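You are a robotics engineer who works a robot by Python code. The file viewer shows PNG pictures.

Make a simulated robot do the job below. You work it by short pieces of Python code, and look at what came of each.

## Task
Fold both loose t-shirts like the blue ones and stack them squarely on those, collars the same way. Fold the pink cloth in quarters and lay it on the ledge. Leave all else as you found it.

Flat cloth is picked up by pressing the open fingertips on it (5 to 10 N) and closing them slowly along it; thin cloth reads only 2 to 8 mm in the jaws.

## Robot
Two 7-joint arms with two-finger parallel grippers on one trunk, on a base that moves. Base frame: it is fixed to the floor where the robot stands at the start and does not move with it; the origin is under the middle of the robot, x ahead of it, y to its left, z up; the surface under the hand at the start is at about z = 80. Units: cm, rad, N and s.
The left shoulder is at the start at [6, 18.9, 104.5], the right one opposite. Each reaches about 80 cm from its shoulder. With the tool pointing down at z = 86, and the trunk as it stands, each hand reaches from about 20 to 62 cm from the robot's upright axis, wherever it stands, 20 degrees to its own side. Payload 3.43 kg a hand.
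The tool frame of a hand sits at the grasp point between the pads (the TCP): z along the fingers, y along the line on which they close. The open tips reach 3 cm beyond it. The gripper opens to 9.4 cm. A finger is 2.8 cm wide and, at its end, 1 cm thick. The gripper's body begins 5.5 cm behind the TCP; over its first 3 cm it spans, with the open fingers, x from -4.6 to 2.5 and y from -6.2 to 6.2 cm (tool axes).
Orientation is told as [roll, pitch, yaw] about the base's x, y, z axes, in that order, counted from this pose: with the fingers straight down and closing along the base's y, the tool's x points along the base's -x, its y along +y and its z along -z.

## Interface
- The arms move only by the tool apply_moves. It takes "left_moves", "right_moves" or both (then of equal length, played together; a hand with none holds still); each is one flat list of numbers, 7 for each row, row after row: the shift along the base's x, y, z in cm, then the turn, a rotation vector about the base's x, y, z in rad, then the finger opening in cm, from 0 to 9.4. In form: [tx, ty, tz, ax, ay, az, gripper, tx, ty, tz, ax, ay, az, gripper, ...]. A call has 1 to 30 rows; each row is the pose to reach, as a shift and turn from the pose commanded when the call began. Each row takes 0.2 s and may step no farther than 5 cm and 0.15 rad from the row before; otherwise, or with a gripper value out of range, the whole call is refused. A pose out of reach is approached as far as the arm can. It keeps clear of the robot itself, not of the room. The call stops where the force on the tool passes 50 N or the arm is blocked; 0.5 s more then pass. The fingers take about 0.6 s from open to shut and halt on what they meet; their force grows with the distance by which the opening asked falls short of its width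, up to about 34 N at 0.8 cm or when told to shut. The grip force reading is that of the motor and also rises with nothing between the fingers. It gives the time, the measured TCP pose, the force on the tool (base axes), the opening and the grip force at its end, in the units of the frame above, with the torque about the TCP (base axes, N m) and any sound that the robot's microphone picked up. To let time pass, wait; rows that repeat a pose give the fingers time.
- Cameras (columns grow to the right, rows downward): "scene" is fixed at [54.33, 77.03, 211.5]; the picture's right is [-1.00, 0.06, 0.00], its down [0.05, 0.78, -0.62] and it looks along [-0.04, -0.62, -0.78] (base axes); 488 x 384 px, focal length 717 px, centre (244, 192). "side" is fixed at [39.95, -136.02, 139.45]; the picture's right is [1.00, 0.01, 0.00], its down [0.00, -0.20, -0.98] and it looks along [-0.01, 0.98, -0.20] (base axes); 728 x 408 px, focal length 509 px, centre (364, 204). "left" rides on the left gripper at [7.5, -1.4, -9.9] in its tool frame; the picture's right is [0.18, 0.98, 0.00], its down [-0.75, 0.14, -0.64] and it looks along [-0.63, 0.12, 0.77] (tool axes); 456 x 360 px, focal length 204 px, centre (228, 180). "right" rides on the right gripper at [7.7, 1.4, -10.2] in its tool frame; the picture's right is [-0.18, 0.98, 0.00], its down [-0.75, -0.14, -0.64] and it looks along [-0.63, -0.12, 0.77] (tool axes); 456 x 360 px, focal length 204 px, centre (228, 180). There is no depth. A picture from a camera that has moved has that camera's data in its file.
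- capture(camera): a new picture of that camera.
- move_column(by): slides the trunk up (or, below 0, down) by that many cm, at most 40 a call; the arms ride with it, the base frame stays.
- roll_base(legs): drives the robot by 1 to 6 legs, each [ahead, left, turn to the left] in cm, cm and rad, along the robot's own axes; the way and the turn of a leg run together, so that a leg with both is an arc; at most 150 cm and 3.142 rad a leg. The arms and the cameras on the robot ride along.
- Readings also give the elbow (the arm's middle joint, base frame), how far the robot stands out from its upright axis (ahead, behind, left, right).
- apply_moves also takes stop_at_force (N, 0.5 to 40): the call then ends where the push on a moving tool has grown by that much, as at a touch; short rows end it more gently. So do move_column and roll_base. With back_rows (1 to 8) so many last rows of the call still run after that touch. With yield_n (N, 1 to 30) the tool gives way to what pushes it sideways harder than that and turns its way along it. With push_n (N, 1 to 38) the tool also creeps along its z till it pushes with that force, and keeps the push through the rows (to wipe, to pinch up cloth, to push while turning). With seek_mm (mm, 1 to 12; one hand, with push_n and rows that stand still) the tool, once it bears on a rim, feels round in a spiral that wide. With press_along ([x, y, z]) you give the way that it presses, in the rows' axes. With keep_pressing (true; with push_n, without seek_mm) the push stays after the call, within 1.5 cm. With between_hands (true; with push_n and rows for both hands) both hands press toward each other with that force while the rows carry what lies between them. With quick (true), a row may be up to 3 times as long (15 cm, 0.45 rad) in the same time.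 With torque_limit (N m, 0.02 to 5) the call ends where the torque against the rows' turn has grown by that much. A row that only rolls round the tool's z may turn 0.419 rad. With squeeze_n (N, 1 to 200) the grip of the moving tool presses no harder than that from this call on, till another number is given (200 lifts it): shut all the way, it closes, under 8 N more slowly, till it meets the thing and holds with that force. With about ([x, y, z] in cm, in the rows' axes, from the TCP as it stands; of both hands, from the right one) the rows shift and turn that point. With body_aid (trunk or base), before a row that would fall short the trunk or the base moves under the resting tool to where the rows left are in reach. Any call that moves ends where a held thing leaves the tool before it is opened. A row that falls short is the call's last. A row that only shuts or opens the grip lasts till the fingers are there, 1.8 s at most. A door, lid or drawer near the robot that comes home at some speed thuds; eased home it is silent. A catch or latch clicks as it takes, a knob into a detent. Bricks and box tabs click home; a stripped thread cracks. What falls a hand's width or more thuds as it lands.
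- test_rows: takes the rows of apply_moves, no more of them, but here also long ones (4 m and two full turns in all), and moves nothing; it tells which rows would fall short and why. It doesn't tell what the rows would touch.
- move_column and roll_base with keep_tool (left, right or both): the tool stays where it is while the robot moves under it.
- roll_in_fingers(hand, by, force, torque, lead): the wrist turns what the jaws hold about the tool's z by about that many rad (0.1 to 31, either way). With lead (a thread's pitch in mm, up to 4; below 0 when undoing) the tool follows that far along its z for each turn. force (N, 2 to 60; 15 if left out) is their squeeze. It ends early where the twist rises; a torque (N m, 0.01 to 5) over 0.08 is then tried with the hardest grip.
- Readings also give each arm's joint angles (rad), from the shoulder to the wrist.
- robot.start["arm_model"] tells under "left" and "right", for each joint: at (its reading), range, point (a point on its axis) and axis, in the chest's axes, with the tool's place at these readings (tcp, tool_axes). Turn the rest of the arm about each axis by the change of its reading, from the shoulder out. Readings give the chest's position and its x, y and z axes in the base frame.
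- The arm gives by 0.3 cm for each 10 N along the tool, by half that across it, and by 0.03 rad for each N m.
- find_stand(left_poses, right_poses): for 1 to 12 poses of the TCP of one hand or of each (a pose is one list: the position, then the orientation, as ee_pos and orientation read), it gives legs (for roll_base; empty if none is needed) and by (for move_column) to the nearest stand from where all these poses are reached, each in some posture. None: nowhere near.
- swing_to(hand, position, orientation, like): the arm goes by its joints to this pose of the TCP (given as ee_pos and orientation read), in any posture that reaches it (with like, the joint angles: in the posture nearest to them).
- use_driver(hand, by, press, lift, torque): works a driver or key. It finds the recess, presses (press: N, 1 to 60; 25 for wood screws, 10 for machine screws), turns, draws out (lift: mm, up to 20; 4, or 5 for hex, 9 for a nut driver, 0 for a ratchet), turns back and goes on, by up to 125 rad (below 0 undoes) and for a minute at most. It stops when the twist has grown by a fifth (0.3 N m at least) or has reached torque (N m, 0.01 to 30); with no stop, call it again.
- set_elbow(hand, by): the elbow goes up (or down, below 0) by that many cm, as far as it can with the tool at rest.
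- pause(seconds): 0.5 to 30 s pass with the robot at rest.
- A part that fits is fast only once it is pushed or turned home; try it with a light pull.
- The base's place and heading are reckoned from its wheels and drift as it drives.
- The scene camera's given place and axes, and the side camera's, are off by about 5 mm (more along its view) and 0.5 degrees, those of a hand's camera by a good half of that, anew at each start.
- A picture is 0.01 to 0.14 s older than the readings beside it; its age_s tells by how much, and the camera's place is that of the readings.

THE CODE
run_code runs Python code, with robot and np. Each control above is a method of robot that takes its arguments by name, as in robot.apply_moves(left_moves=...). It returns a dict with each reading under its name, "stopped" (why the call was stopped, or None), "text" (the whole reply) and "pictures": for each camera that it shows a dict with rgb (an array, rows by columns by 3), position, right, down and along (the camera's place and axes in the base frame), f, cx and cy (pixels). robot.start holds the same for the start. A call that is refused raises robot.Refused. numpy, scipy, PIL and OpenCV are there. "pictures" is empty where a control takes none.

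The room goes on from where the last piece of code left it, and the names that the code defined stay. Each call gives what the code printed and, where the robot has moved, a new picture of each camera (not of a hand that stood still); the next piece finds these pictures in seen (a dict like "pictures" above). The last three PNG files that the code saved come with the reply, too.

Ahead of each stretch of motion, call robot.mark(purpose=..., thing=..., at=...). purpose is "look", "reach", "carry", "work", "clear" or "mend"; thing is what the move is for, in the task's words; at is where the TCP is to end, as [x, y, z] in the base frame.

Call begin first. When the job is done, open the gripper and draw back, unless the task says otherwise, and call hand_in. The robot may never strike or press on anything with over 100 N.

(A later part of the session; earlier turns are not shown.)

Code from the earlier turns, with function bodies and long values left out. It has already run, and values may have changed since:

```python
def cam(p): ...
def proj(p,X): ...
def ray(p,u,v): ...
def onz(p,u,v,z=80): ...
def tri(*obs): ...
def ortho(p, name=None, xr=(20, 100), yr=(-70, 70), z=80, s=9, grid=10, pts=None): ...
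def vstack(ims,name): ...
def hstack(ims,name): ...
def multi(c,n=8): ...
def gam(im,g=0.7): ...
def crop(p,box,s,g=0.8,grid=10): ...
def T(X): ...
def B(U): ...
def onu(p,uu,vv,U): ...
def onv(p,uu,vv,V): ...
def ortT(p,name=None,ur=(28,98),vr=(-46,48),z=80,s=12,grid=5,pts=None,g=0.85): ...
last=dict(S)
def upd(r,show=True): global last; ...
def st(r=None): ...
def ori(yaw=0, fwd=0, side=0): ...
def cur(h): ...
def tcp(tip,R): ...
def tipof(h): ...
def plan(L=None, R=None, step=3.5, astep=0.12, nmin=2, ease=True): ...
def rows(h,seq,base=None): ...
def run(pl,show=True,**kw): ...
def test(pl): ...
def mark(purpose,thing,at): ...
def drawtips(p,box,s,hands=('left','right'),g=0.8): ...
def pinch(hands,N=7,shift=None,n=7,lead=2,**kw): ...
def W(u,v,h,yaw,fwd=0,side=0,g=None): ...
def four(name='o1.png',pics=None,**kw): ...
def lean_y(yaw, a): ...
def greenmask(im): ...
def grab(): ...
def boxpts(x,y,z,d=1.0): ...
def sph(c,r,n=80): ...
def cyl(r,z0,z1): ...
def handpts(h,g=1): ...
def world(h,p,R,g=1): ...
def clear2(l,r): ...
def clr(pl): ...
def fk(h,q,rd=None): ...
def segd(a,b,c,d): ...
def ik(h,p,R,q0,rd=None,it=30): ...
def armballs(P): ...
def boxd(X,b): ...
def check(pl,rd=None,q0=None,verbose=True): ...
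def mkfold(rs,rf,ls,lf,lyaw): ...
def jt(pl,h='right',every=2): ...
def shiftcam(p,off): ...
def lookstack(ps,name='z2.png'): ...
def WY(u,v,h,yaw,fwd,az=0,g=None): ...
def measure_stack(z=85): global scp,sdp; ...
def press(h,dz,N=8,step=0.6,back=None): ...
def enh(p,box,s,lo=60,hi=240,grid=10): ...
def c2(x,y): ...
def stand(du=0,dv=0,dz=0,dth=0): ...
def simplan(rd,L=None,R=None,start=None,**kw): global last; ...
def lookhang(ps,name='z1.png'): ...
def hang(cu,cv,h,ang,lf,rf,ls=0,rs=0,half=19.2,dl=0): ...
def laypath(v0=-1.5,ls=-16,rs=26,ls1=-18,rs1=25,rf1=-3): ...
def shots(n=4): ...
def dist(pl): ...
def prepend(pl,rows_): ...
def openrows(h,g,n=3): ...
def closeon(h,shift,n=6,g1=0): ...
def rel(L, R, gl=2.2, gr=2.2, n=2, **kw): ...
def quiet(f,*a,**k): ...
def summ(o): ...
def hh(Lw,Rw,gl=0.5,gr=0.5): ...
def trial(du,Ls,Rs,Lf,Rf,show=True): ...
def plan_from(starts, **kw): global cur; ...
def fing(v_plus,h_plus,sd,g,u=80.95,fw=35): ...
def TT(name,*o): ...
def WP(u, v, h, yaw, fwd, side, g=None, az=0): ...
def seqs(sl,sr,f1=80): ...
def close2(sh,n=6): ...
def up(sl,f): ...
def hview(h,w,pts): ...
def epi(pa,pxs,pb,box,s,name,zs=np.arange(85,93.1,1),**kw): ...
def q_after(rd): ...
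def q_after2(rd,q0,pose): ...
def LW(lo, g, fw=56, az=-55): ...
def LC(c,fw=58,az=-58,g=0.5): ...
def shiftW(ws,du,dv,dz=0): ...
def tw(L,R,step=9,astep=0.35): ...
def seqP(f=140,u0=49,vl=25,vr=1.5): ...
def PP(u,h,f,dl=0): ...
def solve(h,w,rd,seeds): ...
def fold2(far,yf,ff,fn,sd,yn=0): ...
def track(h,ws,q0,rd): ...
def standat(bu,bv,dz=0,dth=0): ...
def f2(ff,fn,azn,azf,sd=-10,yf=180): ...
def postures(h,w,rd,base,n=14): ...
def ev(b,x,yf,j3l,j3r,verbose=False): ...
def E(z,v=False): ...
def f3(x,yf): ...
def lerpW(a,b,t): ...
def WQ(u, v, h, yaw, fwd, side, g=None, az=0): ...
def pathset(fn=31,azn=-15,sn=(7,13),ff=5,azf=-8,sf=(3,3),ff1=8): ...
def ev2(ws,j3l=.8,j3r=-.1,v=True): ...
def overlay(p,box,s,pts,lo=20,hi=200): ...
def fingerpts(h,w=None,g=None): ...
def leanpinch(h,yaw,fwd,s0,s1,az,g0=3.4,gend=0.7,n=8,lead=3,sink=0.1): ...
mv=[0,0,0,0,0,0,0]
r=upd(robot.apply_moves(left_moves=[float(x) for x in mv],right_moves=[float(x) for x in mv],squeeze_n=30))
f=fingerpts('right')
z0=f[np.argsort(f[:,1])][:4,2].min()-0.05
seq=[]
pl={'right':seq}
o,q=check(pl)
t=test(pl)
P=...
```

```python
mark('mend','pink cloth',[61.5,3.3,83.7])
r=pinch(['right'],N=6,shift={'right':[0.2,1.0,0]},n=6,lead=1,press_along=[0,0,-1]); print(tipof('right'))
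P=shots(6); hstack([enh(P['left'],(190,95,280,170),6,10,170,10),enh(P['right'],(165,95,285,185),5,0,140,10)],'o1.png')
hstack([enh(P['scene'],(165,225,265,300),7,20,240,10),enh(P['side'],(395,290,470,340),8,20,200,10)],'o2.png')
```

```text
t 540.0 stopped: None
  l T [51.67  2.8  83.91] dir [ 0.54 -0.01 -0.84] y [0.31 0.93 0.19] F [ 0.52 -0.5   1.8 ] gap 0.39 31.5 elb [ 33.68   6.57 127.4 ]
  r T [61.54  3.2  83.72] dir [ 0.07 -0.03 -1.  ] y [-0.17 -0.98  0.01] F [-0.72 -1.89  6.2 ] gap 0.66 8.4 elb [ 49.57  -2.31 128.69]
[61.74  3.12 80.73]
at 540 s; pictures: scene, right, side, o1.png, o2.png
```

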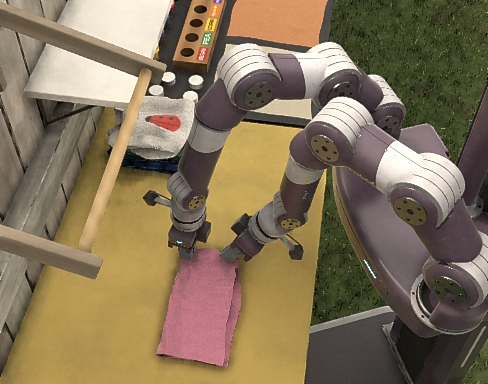

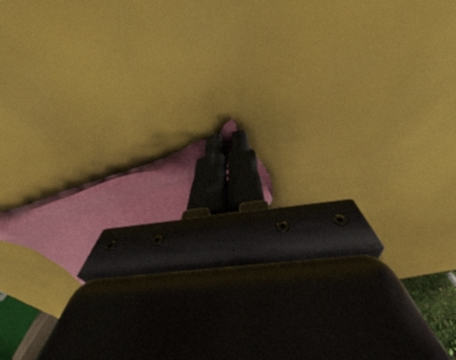

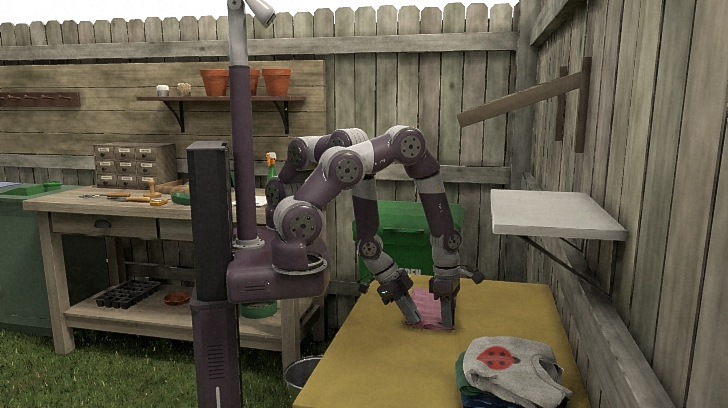

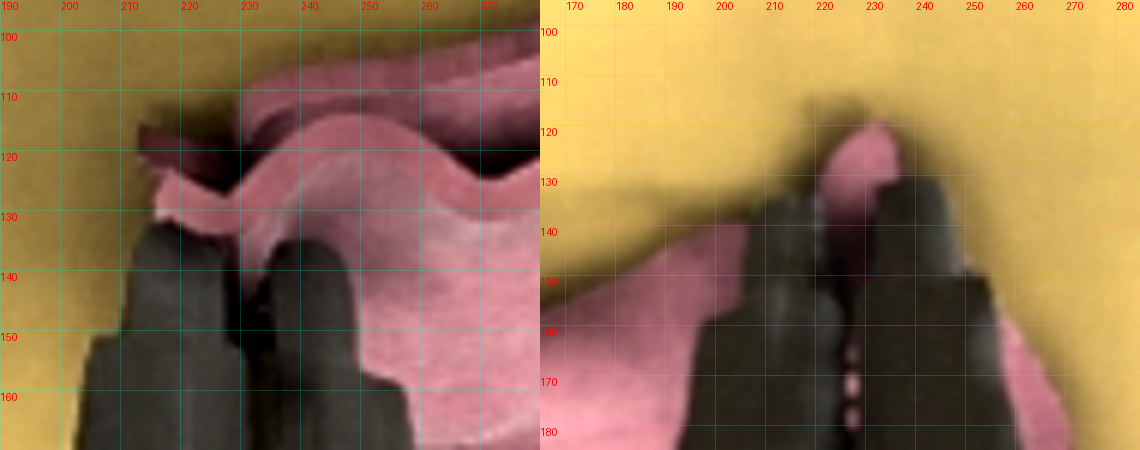

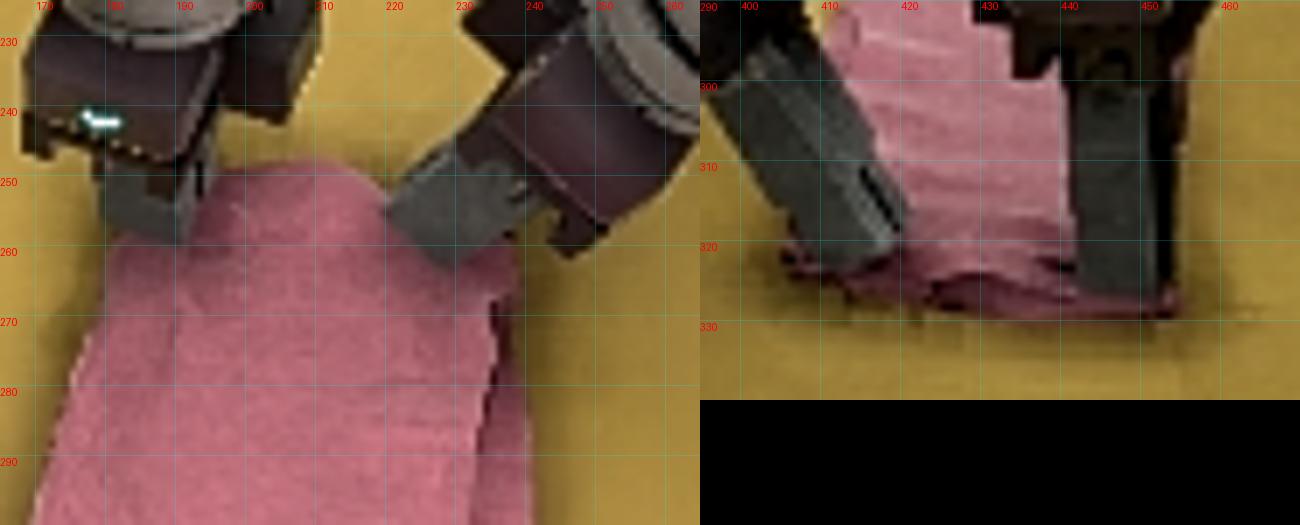

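```python
print(tipof('left'),tipof('right'))
N=[WQ(53.1,3.1,2.4,0,31,10,0,-17),WQ(52.8,4.6,5.0,0,32,7,0,-14),WQ(52.6,8,8.5,0,33,3,0,-10),WQ(52.5,13,10,0,33,-2,0,-6)]
F=[WQ(61.75,3.4,1.9,180,4,-.5,0,-10),WQ(61.75,4.7,4.4,180,4,-1,0,-9),WQ(61.7,8,7.8,180,5,-2,0,-7),WQ(61.6,13,9.2,180,6,-3,0,-5)]
N2=[WQ(52.4,18.5,8.8,0,34,-7,0,-3),WQ(52.3,22.4,5.8,0,34,-10,0,0),WQ(52.3,24.3,3.3,0,34,-10,0,0)]
F2=[WQ(61.5,18.2,8,180,7,-5,0,-3),WQ(61.4,22,5,180,8,-6,0,0),WQ(61.4,23.8,2.5,180,8,-6,0,0)]
pla=plan(L=N+N2,R=F+F2,step=2.2); o,q=check(pla); print(q); ta=test(pla)
pl=plan(L=N,R=F,step=2.0); pl={h:[(cur(h)[0],cur(h)[1],0.0)]+s for h,s in pl.items()}
if 'every row is in reach' in ta['text'] and min(o['hand-hand'])>2.7 and min(o['arm-arm'])>3.3:
    mark('work','pink cloth',F[-1][0]); run(pl,squeeze_n=30)
    P=shots(4); hstack([enh(P['left'],(120,20,420,220),2.4,10,190,20),enh(P['right'],(60,20,360,220),2.4,0,170,20)],'o1.png')
    hstack([enh(P['scene'],(140,240,260,380),4.5,20,240,10),enh(P['side'],(385,255,475,340),7,20,200,10)],'o2.png')
```

```text
[53.29  2.78 81.38] [61.74  3.12 80.73]
{'arm-arm': (4.4, 0), 'hand-hand': (3.4, 0), 'ikerr': (0.0, 14), 'lowest': (1.3, 0), 'chest': (6.4, 0), 'ledge': (9.8, 0), 'rail': (8.6, 3), 'fence': (19.6, 2), 'brR': (6.2, 3), 'brL': (22.3, 11), 'stack': (16.3, 0)} of 15
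{'left': array([-0.13,  0.5 ,  0.64,  1.9 , -0.65, -0.54,  0.41]), 'right': array([-0.49,  1.1 ,  0.08,  1.17, -0.24,  0.82, -2.05])}
15 rows: every row is in reach
t 543.3 stopped: None
  l T [51.01 13.29 92.57] dir [ 0.54 -0.08 -0.84] y [ 0.1   0.99 -0.03] F [ 0.24 -0.66 -0.6 ] gap 0.35 31.5 elb [ 29.04  16.31 134.91]
  r T [61.32 13.33 92.07] dir [ 0.1  -0.06 -0.99] y [-0.09 -0.99  0.05] F [-0.55  0.19 -0.1 ] gap 0.35 34.4 elb [ 45.04   1.21 131.69]
at 543 s; pictures: scene, right, left, side, o1.png, o2.png
```

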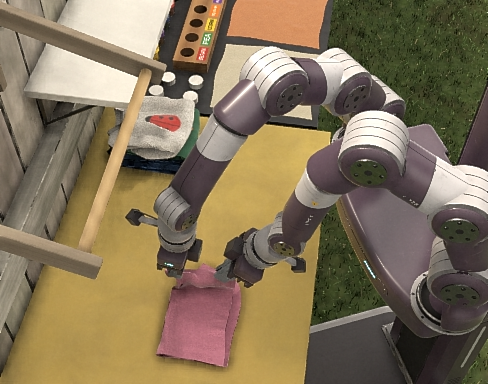

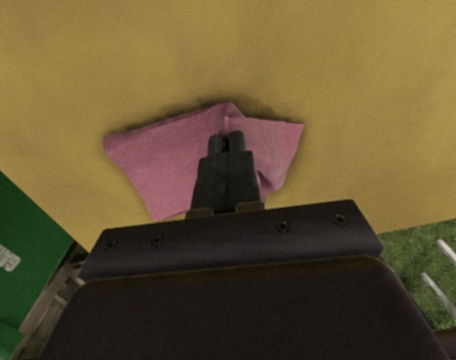

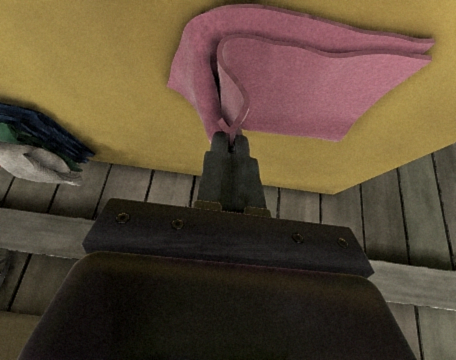

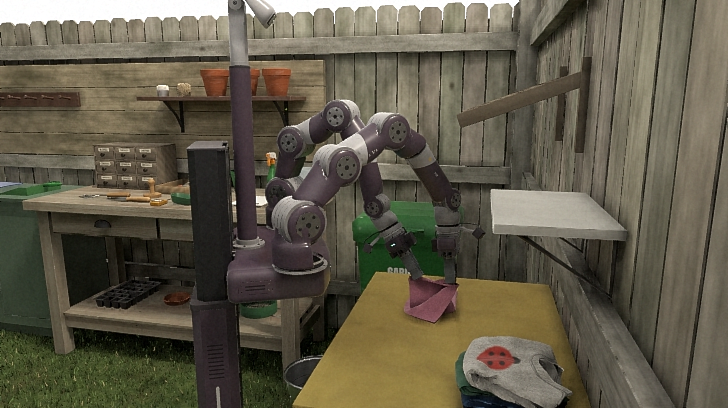

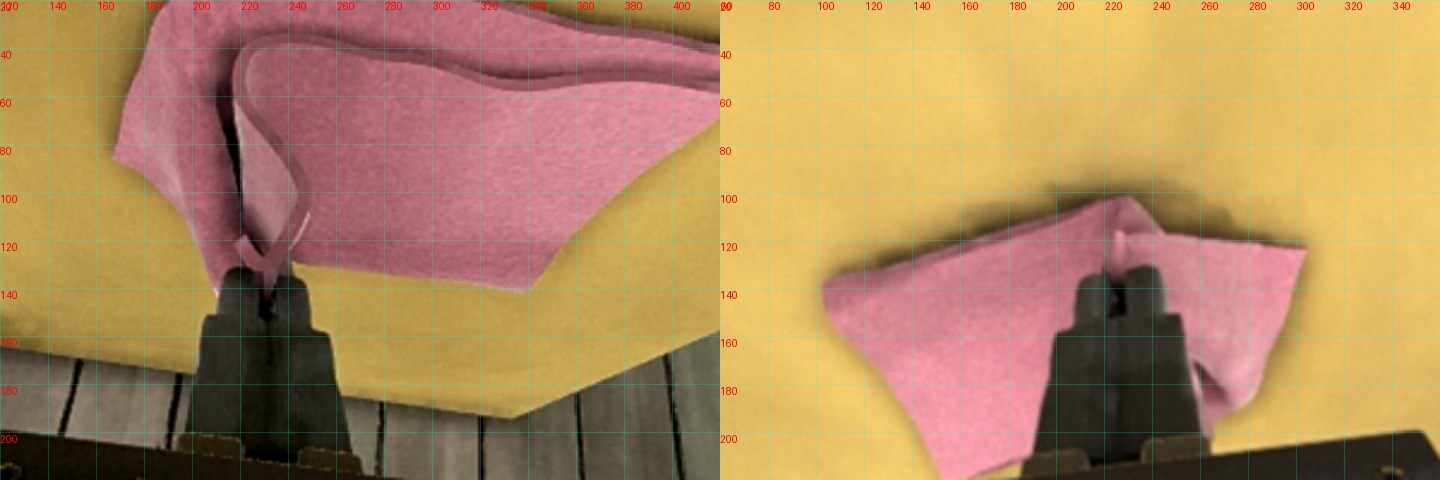

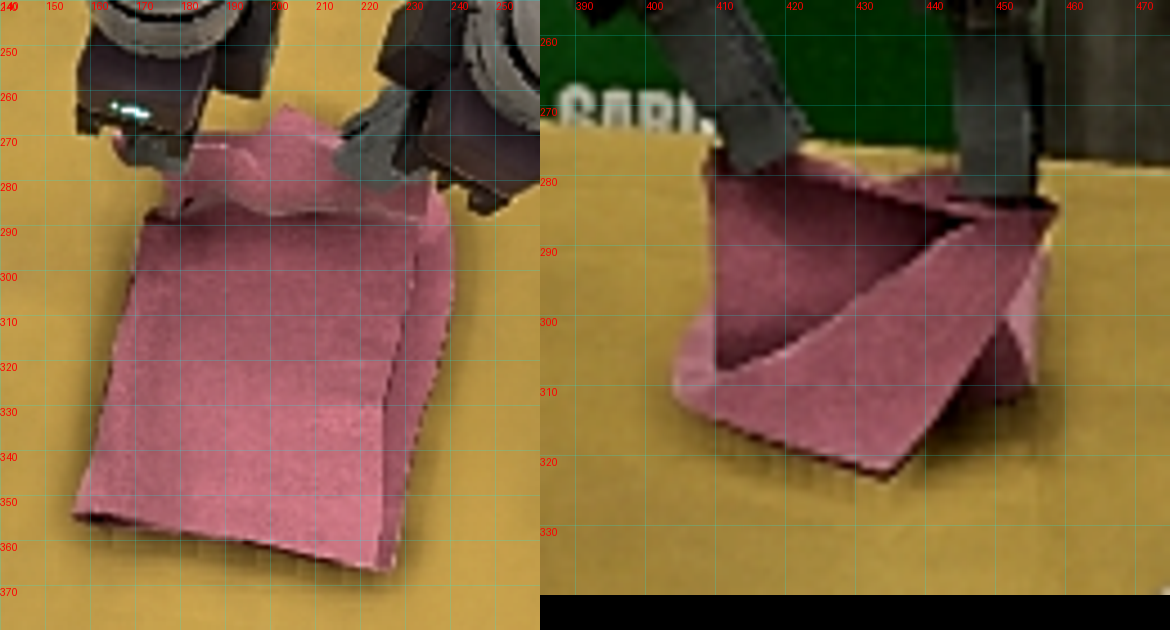

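```python
pl=plan(L=N2,R=F2,step=2.0); o,q=check(pl); t=test(pl)
if 'every row is in reach' in t['text'] and min(o['hand-hand'])>2.7 and min(o['arm-arm'])>3.3:
    mark('work','pink cloth',F2[-1][0]); run(pl); print(tipof('left'),tipof('right'),np.round(last['left_joint angles'],2),np.round(last['right_joint angles'],2))
    P=shots(4); four(pics=P,ur=(45,69),vr=(4,34),z=81,s=17)
    hstack([enh(P['left'],(20,20,340,220),2.2,10,190,20),enh(P['right'],(120,20,440,220),2.2,0,170,20)],'o2.png')
    hstack([enh(P['scene'],(140,260,260,384),4.5,20,240,10),enh(P['side'],(385,265,475,335),7,20,200,10)],'o3.png')
```

```text
{'arm-arm': (5.7, 7), 'hand-hand': (3.7, 5), 'ikerr': (0.0, 7), 'lowest': (2.3, 7), 'chest': (11.1, 0), 'ledge': (16.8, 0), 'rail': (9.8, 0), 'fence': (20.0, 0), 'brR': (7.6, 0), 'brL': (22.3, 4), 'stack': (28.1, 0)} of 8
8 rows: every row is in reach
t 545.8 stopped: None
  l T [50.58 24.75 85.77] dir [ 0.56 -0.14 -0.82] y [ 0.    0.98 -0.17] F [ 0.54 -1.11 -0.5 ] gap 0.35 31.8 elb [ 33.35  25.81 129.32]
  r T [60.93 24.16 85.56] dir [ 0.14 -0.1  -0.98] y [ 0.   -0.99  0.1 ] F [-1.31  0.85  0.9 ] gap 0.35 33.9 elb [ 44.98   8.67 122.41]
[52.26 24.31 83.32] [61.35 23.86 82.61] [-0.14  0.5   0.64  1.91 -0.64 -0.54  0.39] [-0.49  1.08  0.1   1.18 -0.24  0.81 -2.05]
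at 546 s; pictures: scene, right, left, side, o1.png, o2.png, o3.png
```

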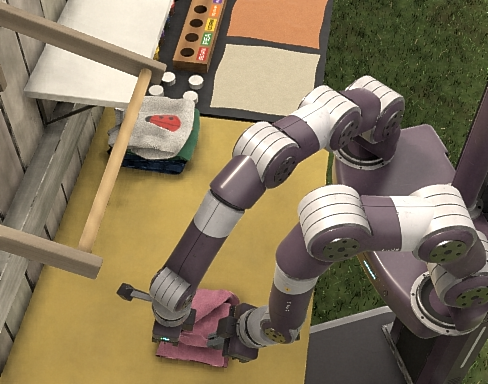

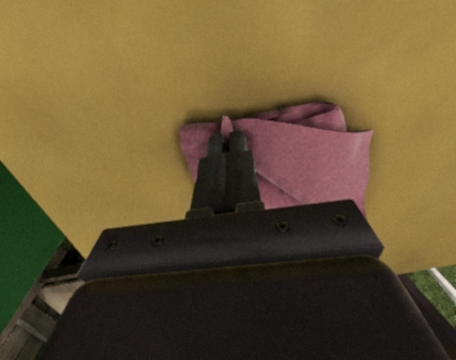

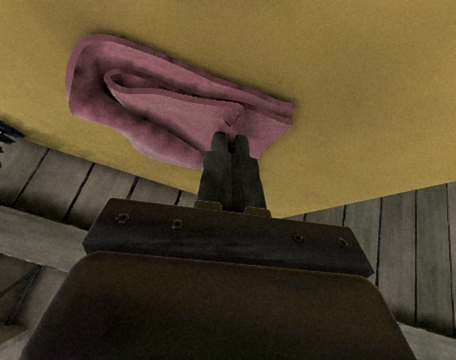

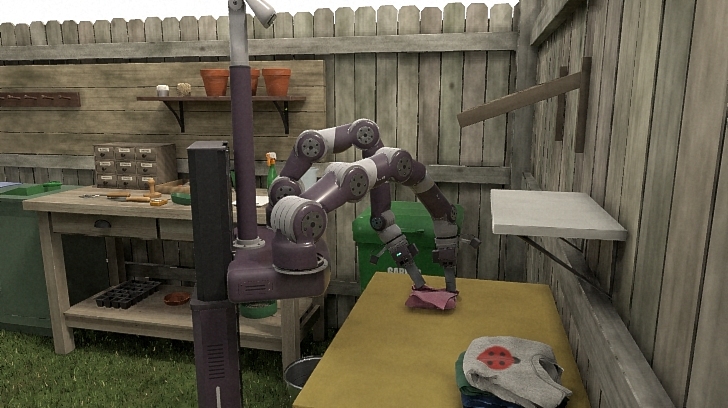

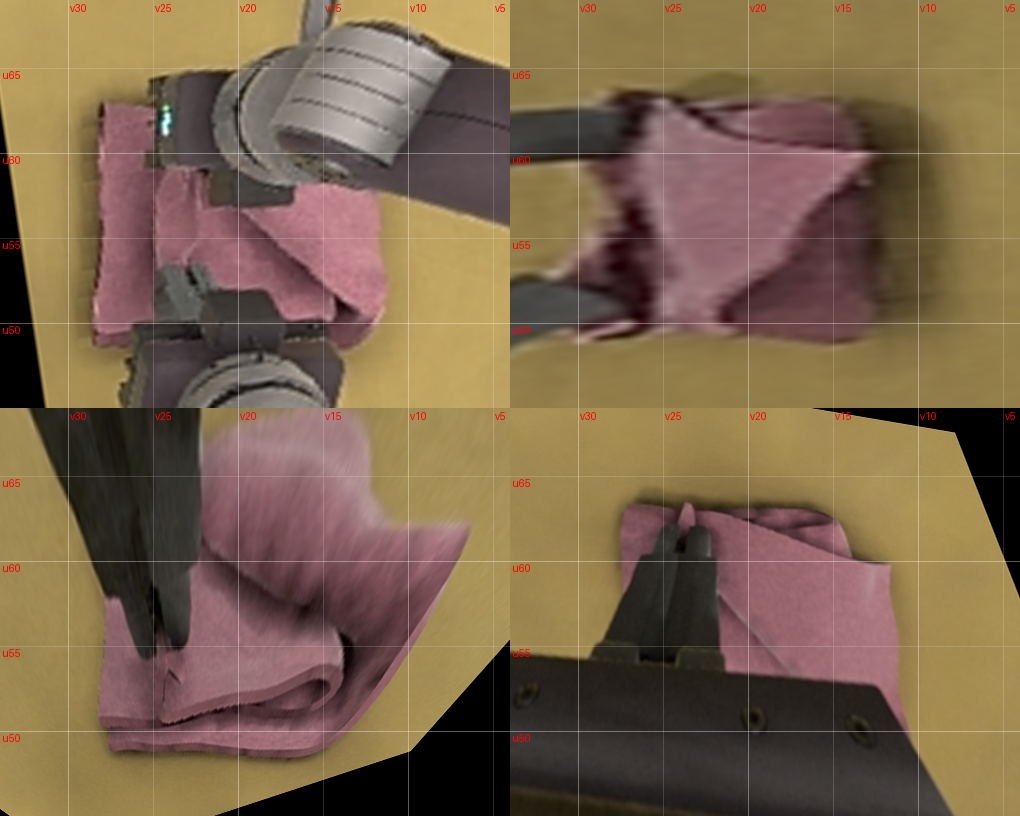

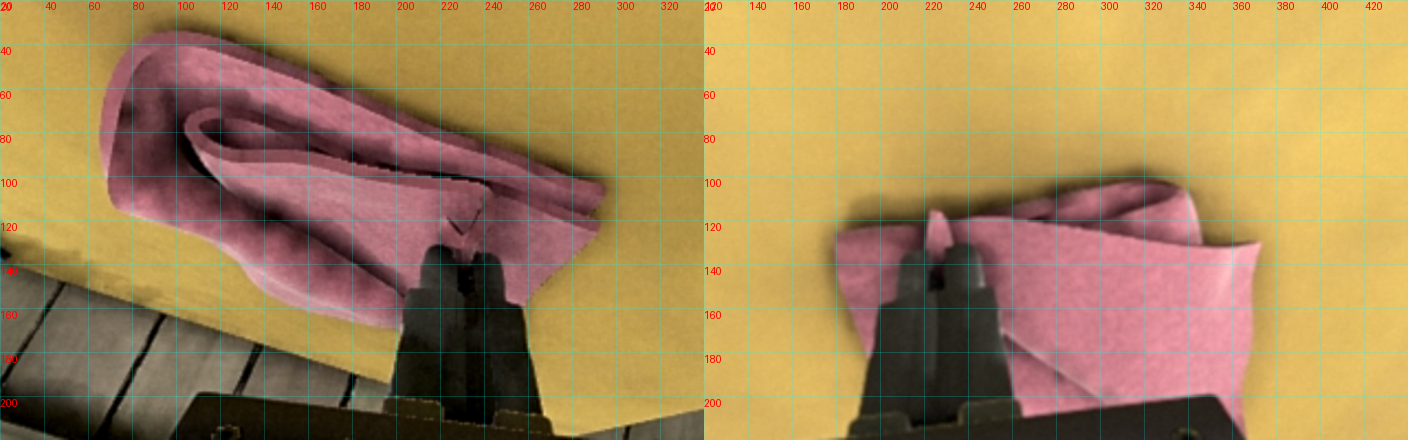

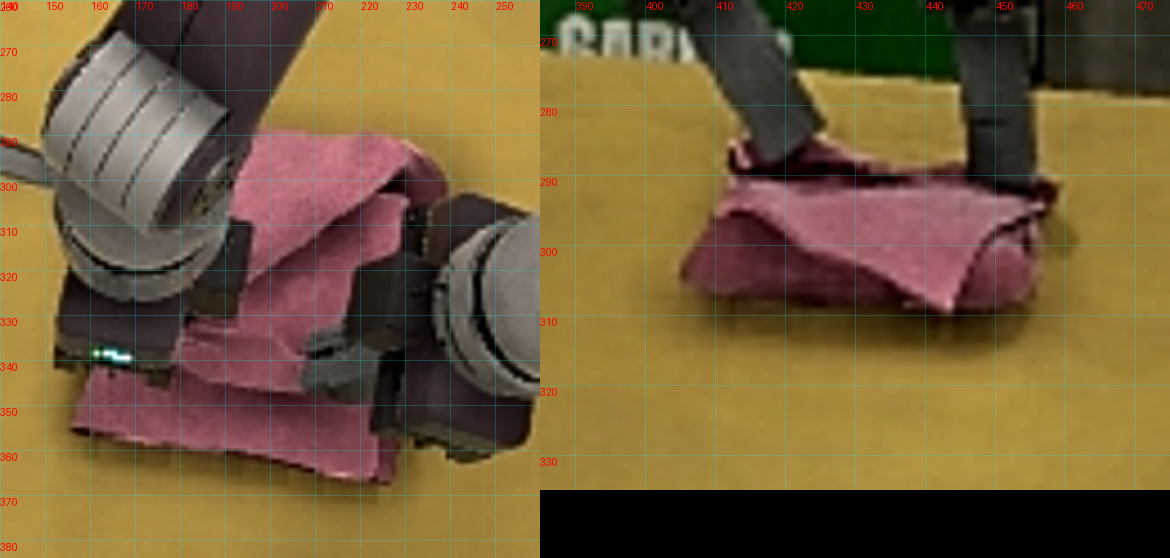

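```python
L0=[WQ(52.2,24.6,2.9,0,34,-9,1.2,0),WQ(52.2,24.9,2.7,0,34,-7,2.4,0)]
R0=[WQ(61.4,24.1,2.4,180,8,-5,1.2,0),WQ(61.4,24.4,2.3,180,8,-4,2.4,0)]
L=[WQ(52.1,26.8,2.35,0,34,-2,2.4,0),WQ(52.0,29.3,2.3,0,34,2,2.4,0),WQ(51,31.5,5,0,33,2,2.4,0),WQ(48.5,36,8,0,32,-4,1.5,0),WQ(47,38,8.5,0,31,-8,1,0),WQ(46.5,39,8.5,0,30,-10,0.5,0)]
R=[WQ(61.4,26.3,2.1,180,9,0,2.4,0),WQ(61.3,28.8,2.1,180,10,3,2.4,0),WQ(61.2,29.3,5,180,10,3,2.6,0),WQ(60.5,23,9,155,8,2,3.0,0),WQ(59,15,8.5,115,5,1,3.4,0),WQ(58.3,11.5,6.5,90,3,0,3.4,0)]
pl2=plan_from({'left':L0[-1],'right':R0[-1]},L=L,R=R,step=2.2,astep=0.13)
pl={'left':L0+[L0[-1]]+pl2['left'],'right':R0+[R0[-1]]+pl2['right']}
o,q=check(pl); print(q); t=test(pl); jt(pl,'right',3);
```

```text
{'arm-arm': (5.8, 5), 'hand-hand': (3.7, 4), 'ikerr': (0.0, 13), 'lowest': (1.6, 3), 'chest': (15.3, 1), 'ledge': (15.6, 20), 'rail': (10.6, 20), 'fence': (20.7, 0), 'brR': (8.3, 20), 'brL': (20.2, 8), 'stack': (22.4, 20)} of 21
{'left': array([ 0.34,  0.6 ,  0.19,  2.07, -1.57, -0.48,  0.9 ]), 'right': array([-0.29,  0.61,  0.29,  1.72, -0.08,  0.48, -0.77])}
21 rows: every row is in reach
0 [-0.49  1.08  0.1   1.17 -0.23  0.79 -2.05] 0.0 [ 45.   9. 122.]
3 [-0.49  1.08  0.1   1.17 -0.21  0.73 -2.06] 0.0 [ 45.   9. 122.]
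6 [-0.52  1.08  0.07  1.13 -0.17  0.73 -2.05] 0.0 [ 44.   9. 123.]
9 [-0.48  0.89  0.11  1.31 -0.15  0.71 -1.81] 0.0 [ 44.   7. 127.]
12 [-0.42  0.75  0.18  1.49 -0.13  0.63 -1.52] 0.0 [ 44.   4. 130.]
15 [-0.36  0.65  0.23  1.62 -0.11  0.56 -1.22] 0.0 [ 44.   2. 132.]
18 [-0.31  0.61  0.27  1.7  -0.09  0.51 -0.92] 0.0 [ 44.   1. 132.]
20 [-0.29  0.61  0.29  1.72 -0.08  0.48 -0.77] 0.0 [ 45.   1. 132.]
at 546 s; pictures: scene, side
```

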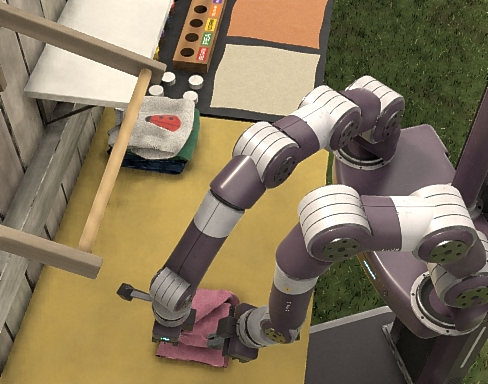

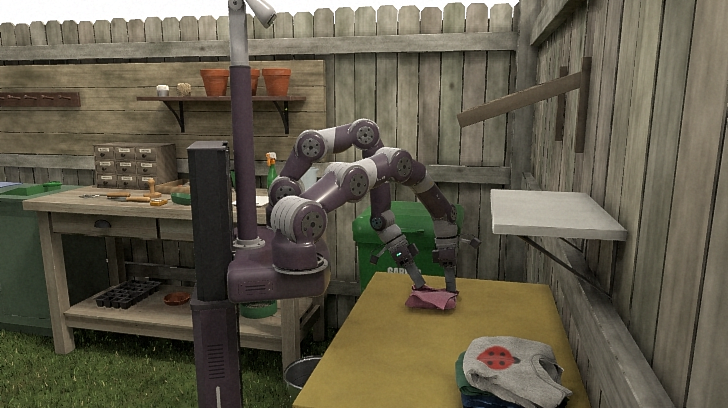

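```python
pl2=plan_from({'left':L0[-1],'right':R0[-1]},L=L[:3],R=R[:3],step=1.6,astep=0.13)
pl={'left':L0+[L0[-1]]+pl2['left'],'right':R0+[R0[-1]]+pl2['right']}
mark('work','pink cloth',R[2][0]); run(pl,squeeze_n=200)
P=shots(4); four(pics=P,ur=(45,69),vr=(4,34),z=81.3,s=17)
hstack([enh(P['left'],(0,20,320,220),2.2,10,190,20),enh(P['right'],(136,20,456,220),2.2,0,170,20)],'o2.png')
hstack([enh(P['scene'],(140,260,260,384),4.5,20,240,10),enh(P['side'],(385,265,475,335),7,20,200,10)],'o3.png')
```

```text
t 548.9 stopped: None
  l T [49.29 31.31 87.69] dir [ 0.55  0.03 -0.83] y [0.   1.   0.04] F [-0.15 -0.24 -0.9 ] gap 2.38 0.2 elb [ 30.86  27.44 131.11]
  r T [60.78 29.13 88.01] dir [ 0.17  0.05 -0.98] y [-0.   -1.   -0.05] F [-0.28  0.35 -0.1 ] gap 2.65 0.1 elb [ 44.1    9.08 123.01]
at 549 s; pictures: scene, right, left, side, o1.png, o2.png, o3.png
```

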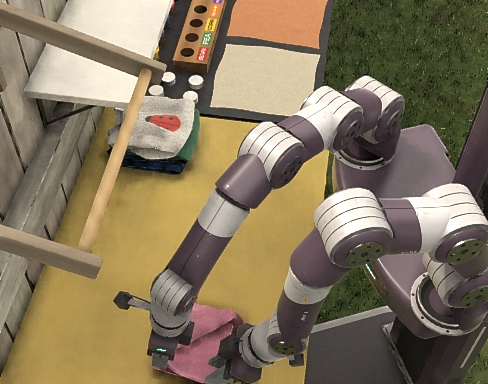

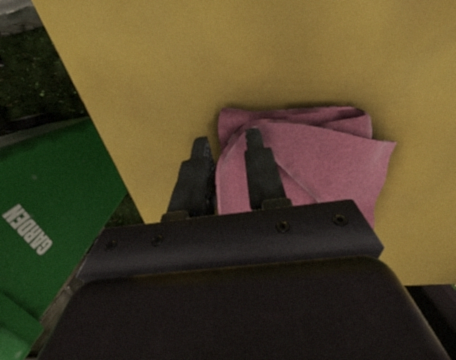

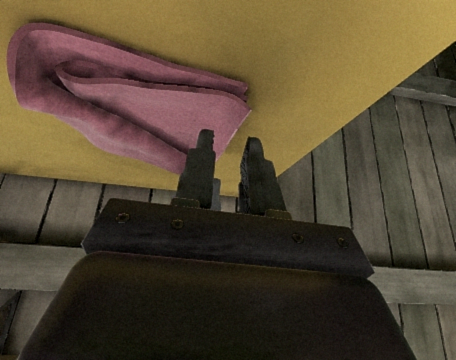

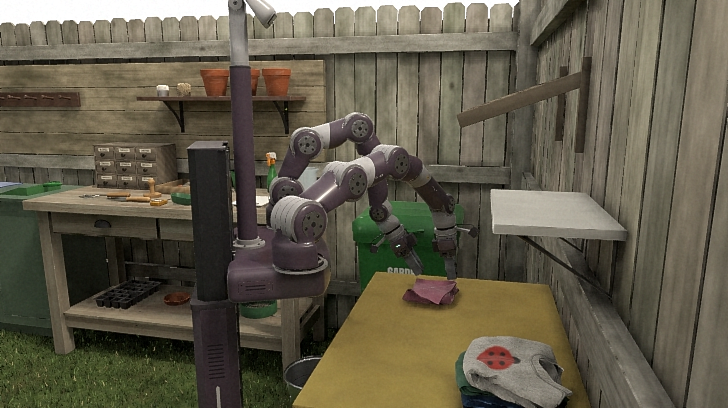

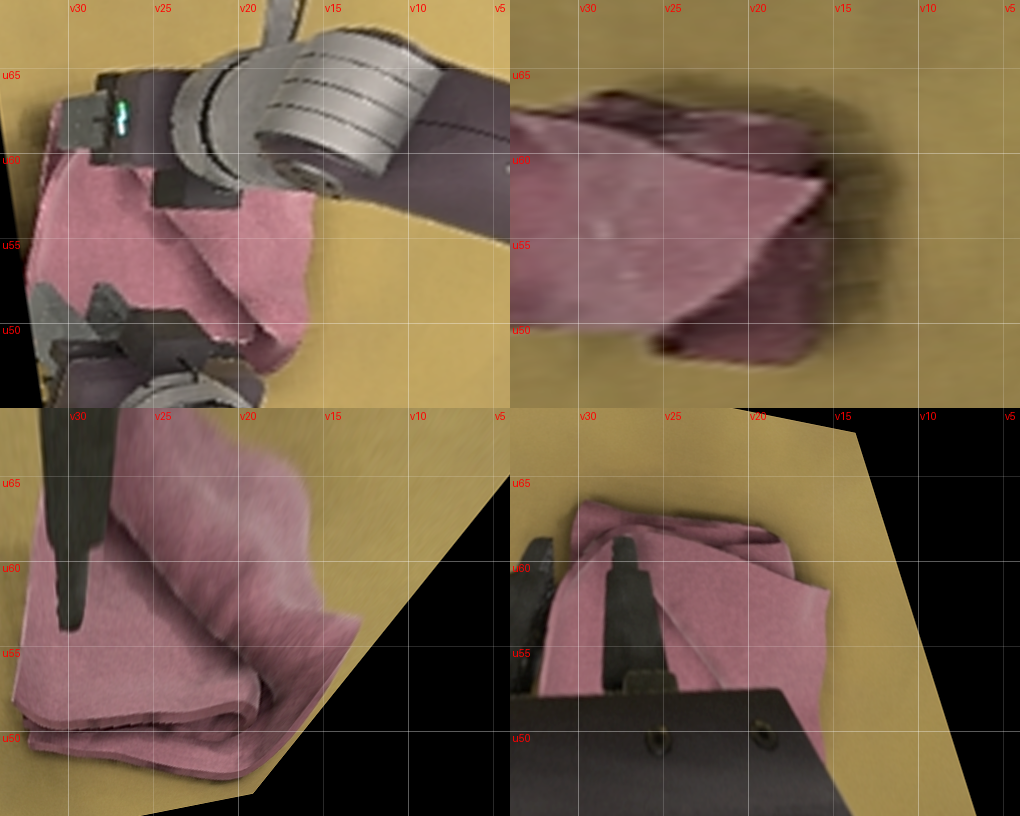

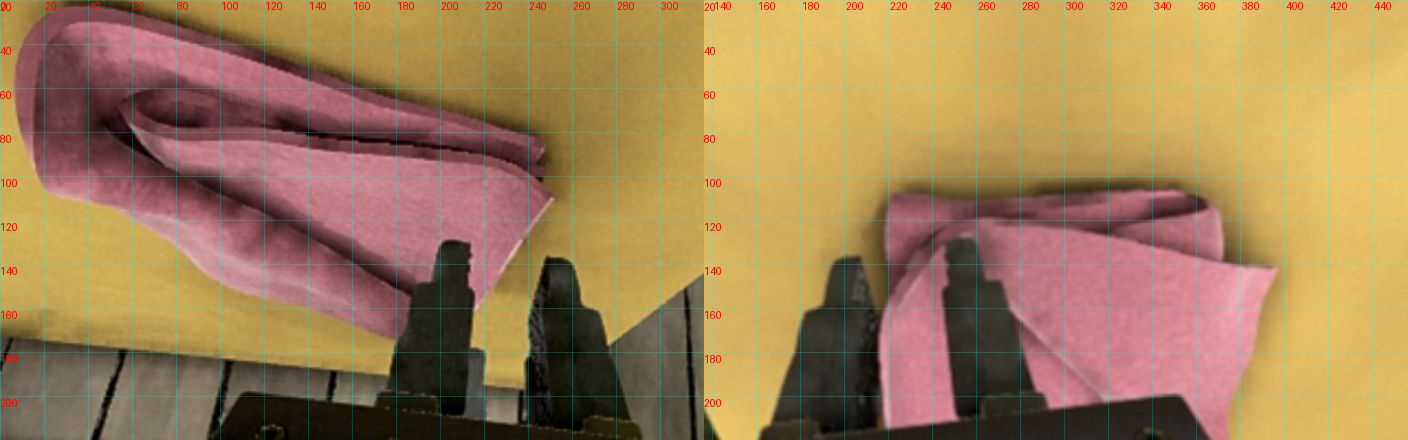

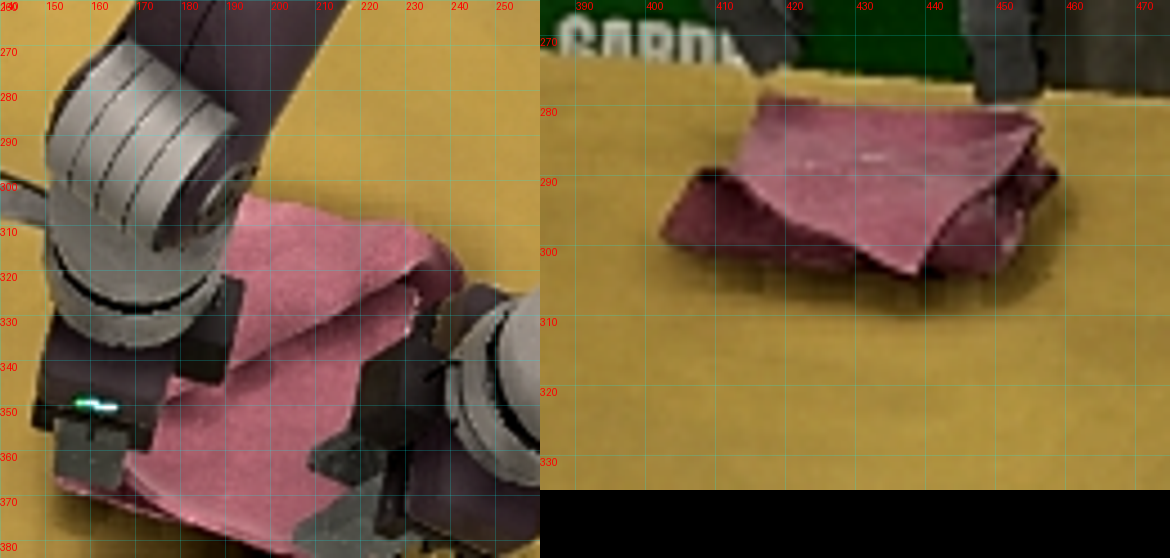

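```python
L=[WQ(48.5,37,8,0,32,-3,1.6,0),WQ(46.5,42,9.5,0,31,-7,1,0),WQ(45.5,44,10,0,30,-10,0,0)]
R=[WQ(60.5,26,8,160,8,2,3.0,0),WQ(58.5,19,8.3,118,5,1,3.4,0),WQ(57,15,6.5,95,3,0,3.4,0)]
pl=plan(L=L,R=R,step=3,astep=0.14); o,q=check(pl); print(q); t=test(pl)
if 'every row is in reach' in t['text'] and min(o['hand-hand'])>2.7 and min(o['arm-arm'])>3.3:
    mark('mend','pink cloth',R[-1][0]); run(pl); print(np.round(last['left_joint angles'],2),np.round(last['right_joint angles'],2))
    P=shots(4); four(pics=P,ur=(44,68),vr=(8,38),z=81.3,s=17)
    hstack([enh(P['left'],(0,20,320,220),2.2,10,190,20),enh(P['right'],(90,60,410,260),2.2,0,170,20)],'o2.png')
    hstack([enh(P['scene'],(140,270,260,384),4.5,20,240,10),enh(P['side'],(385,255,475,325),7,20,200,10)],'o3.png')
```

```text
{'arm-arm': (7.3, 0), 'hand-hand': (5.2, 0), 'ikerr': (0.0, 9), 'lowest': (5.0, 0), 'chest': (16.3, 0), 'ledge': (18.7, 11), 'rail': (11.8, 9), 'fence': (21.4, 0), 'brR': (9.7, 11), 'brL': (20.2, 2), 'stack': (25.6, 11)} of 12
{'left': array([ 0.46,  0.66,  0.07,  2.01, -1.87, -0.53,  1.12]), 'right': array([-0.37,  0.65,  0.28,  1.66, -0.08,  0.52, -0.78])}
12 rows: every row is in reach
t 551.9 stopped: None
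  l T [44.03 44.56 92.58] dir [ 0.5  -0.15 -0.85] y [-0.    0.98 -0.17] F [-0.31 -0.47 -0.6 ] gap 0.0 23.2 elb [ 25.22  36.65 133.81]
  r T [56.75 14.94 89.6 ] dir [ 0.06 -0.01 -1.  ] y [-0.99 -0.08 -0.06] F [-0.08  0.39  0.2 ] gap 3.24 0.0 elb [ 43.68   2.25 131.3 ]
[ 0.46  0.66  0.07  2.01 -1.88 -0.53  1.13] [-0.38  0.63  0.3   1.65 -0.09  0.52 -0.75]
at 552 s; pictures: scene, right, left, side, o1.png, o2.png, o3.png
```

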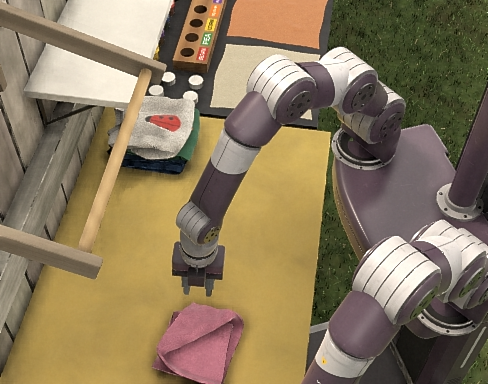

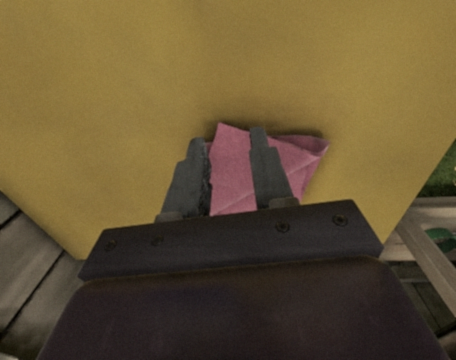

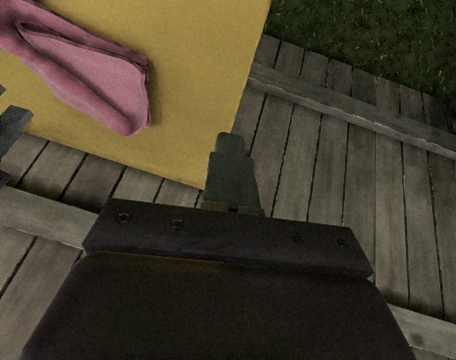

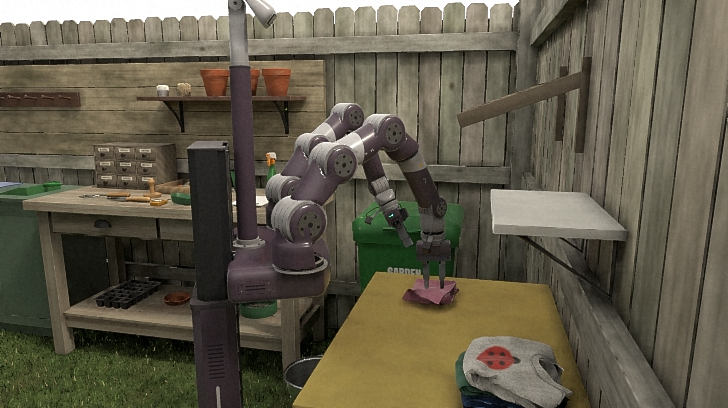

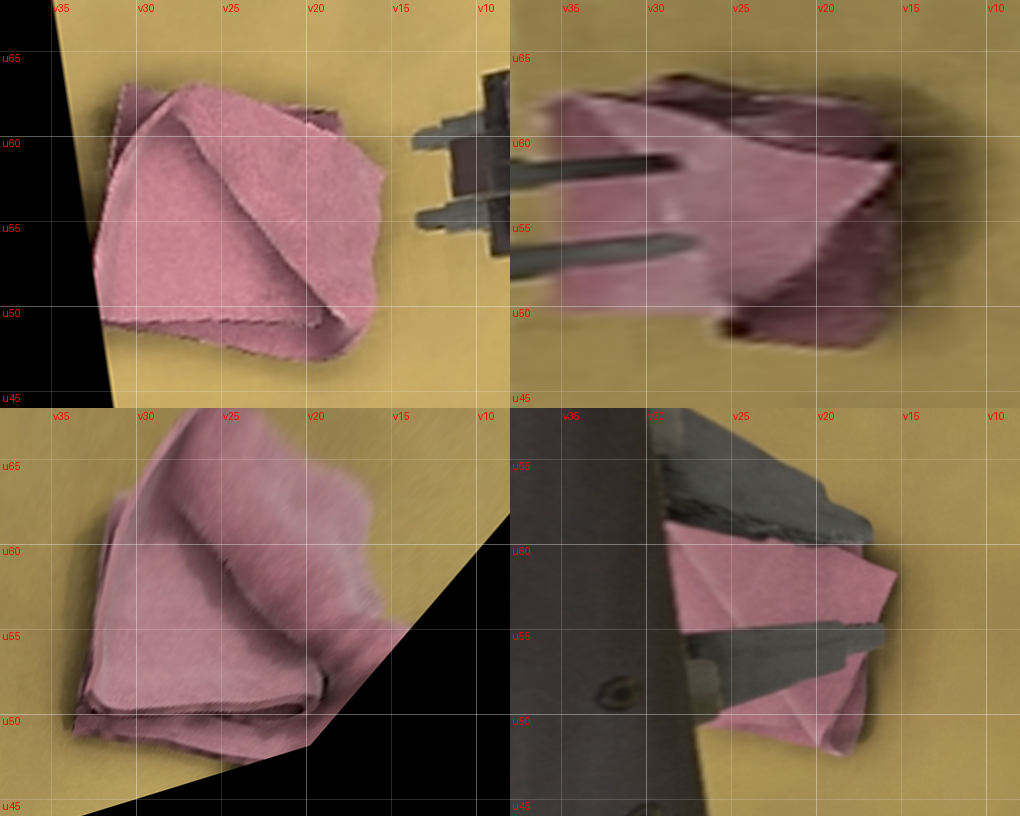

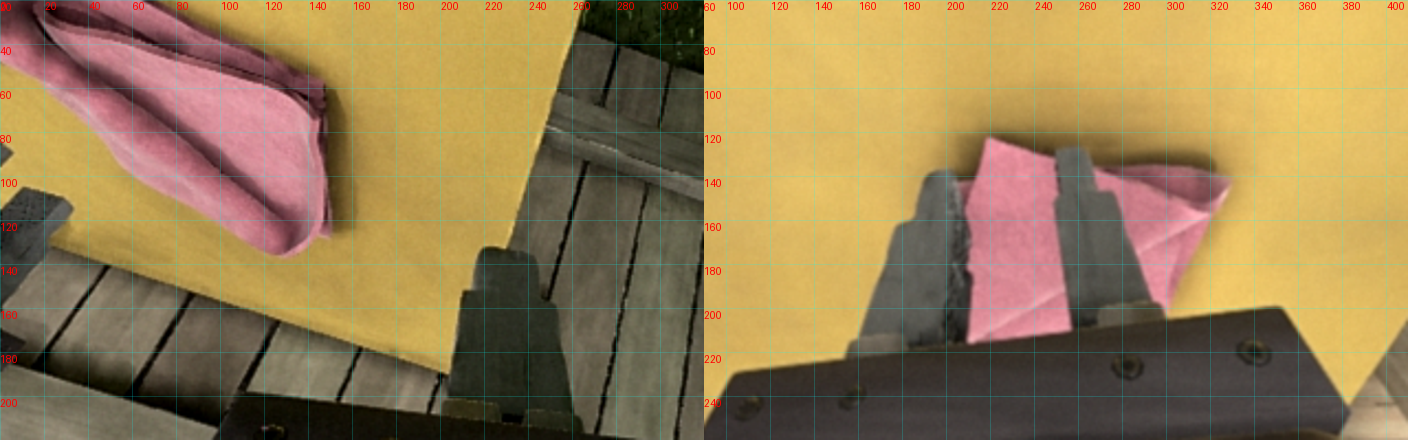

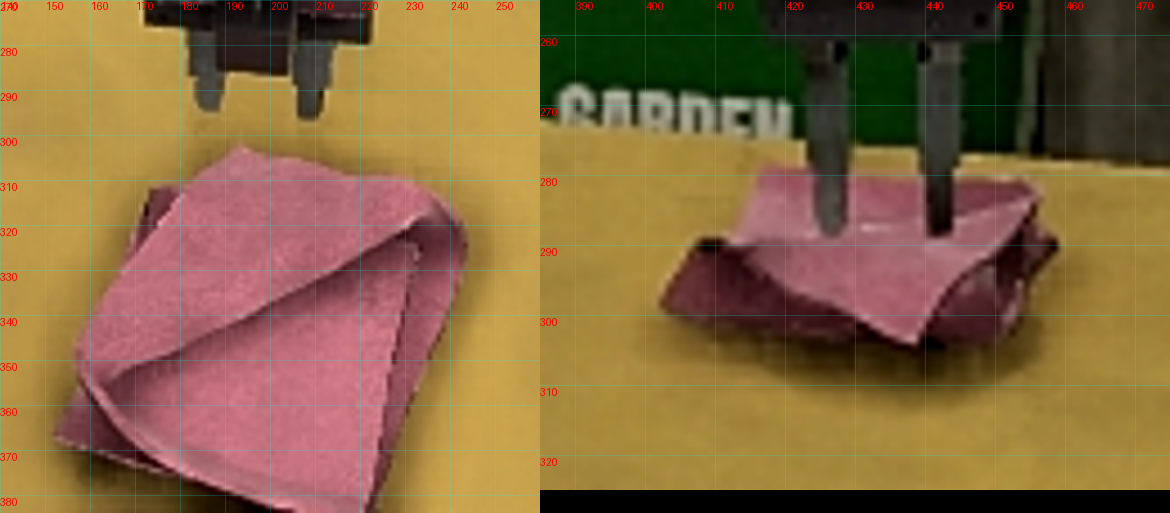

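```python
c1=TT('stray',(P['scene'],192.5,302.5),(P['side'],438,304),(P['right'],218.5,122.5))
TT('stray sr',(P['side'],438,304),(P['right'],218.5,122.5))
TT('loop near',(P['scene'],232,314),(P['side'],410,289),(P['right'],320,155))
TT('far top corner',(P['scene'],157,352),(P['side'],455,281),(P['left'],132,134))
TT('far low corner',(P['scene'],152,367),(P['side'],458,290),(P['left'],149,127))
for px in [(438,304),(432,301),(426,298.5),(420,296),(414,291)]:
    print(px,onv(P['side'],*px,16).round(1))
for px in [(218.5,122.5),(235,127),(249,130.5),(270,135),(290,143),(305,150),(213,140),(209,160)]:
    print(px,[T(onz(P['right'],*px,z)).round(1) for z in (81,82,83)])
hstack([enh(P['right'],(190,105,340,225),6,20,200,10)],'o1.png')
hstack([enh(P['side'],(395,270,465,315),14,10,190,5)],'o2.png')
```

```text
stray [58.2 15.3 81.4] [0.18, 0.11, 0.17]
stray sr [58.2 15.1 81.6] [0.01, 0.01]
loop near [49.4 18.1 84. ] [0.23, 0.4, 0.36]
far top corner [62.3 29.  83.7] [0.43, 0.08, 0.45]
far low corner [63.3 30.5 80.6] [0.21, 0.21, 0.33]
(438, 304) [58.2 16.  81.2]
(432, 301) [56.4 16.  81.9]
(426, 298.5) [54.7 16.  82.6]
(420, 296) [52.9 16.  83.2]
(414, 291) [51.1 16.  84.6]
(218.5, 122.5) [array([58.3, 15.3, 81. ]), array([58.2, 14.9, 82. ]), array([58. , 14.5, 83. ])]
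(235, 127) [array([56.8, 15.9, 81. ]), array([56.7, 15.5, 82. ]), array([56.6, 15. , 83. ])]
(249, 130.5) [array([55.4, 16.4, 81. ]), array([55.4, 15.9, 82. ]), array([55.4, 15.4, 83. ])]
(270, 135) [array([53.3, 17. , 81. ]), array([53.5, 16.5, 82. ]), array([53.6, 16. , 83. ])]
(290, 143) [array([51.3, 18.1, 81. ]), array([51.5, 17.5, 82. ]), array([51.7, 16.9, 83. ])]
(305, 150) [array([49.7, 19. , 81. ]), array([50. , 18.4, 82. ]), array([50.3, 17.8, 83. ])]
(213, 140) [array([59.2, 17.2, 81. ]), array([59. , 16.7, 82. ]), array([58.8, 16.1, 83. ])]
(209, 160) [array([60. , 19.7, 81. ]), array([59.7, 19. , 82. ]), array([59.5, 18.3, 83. ])]
at 552 s; pictures: o1.png, o2.png
```

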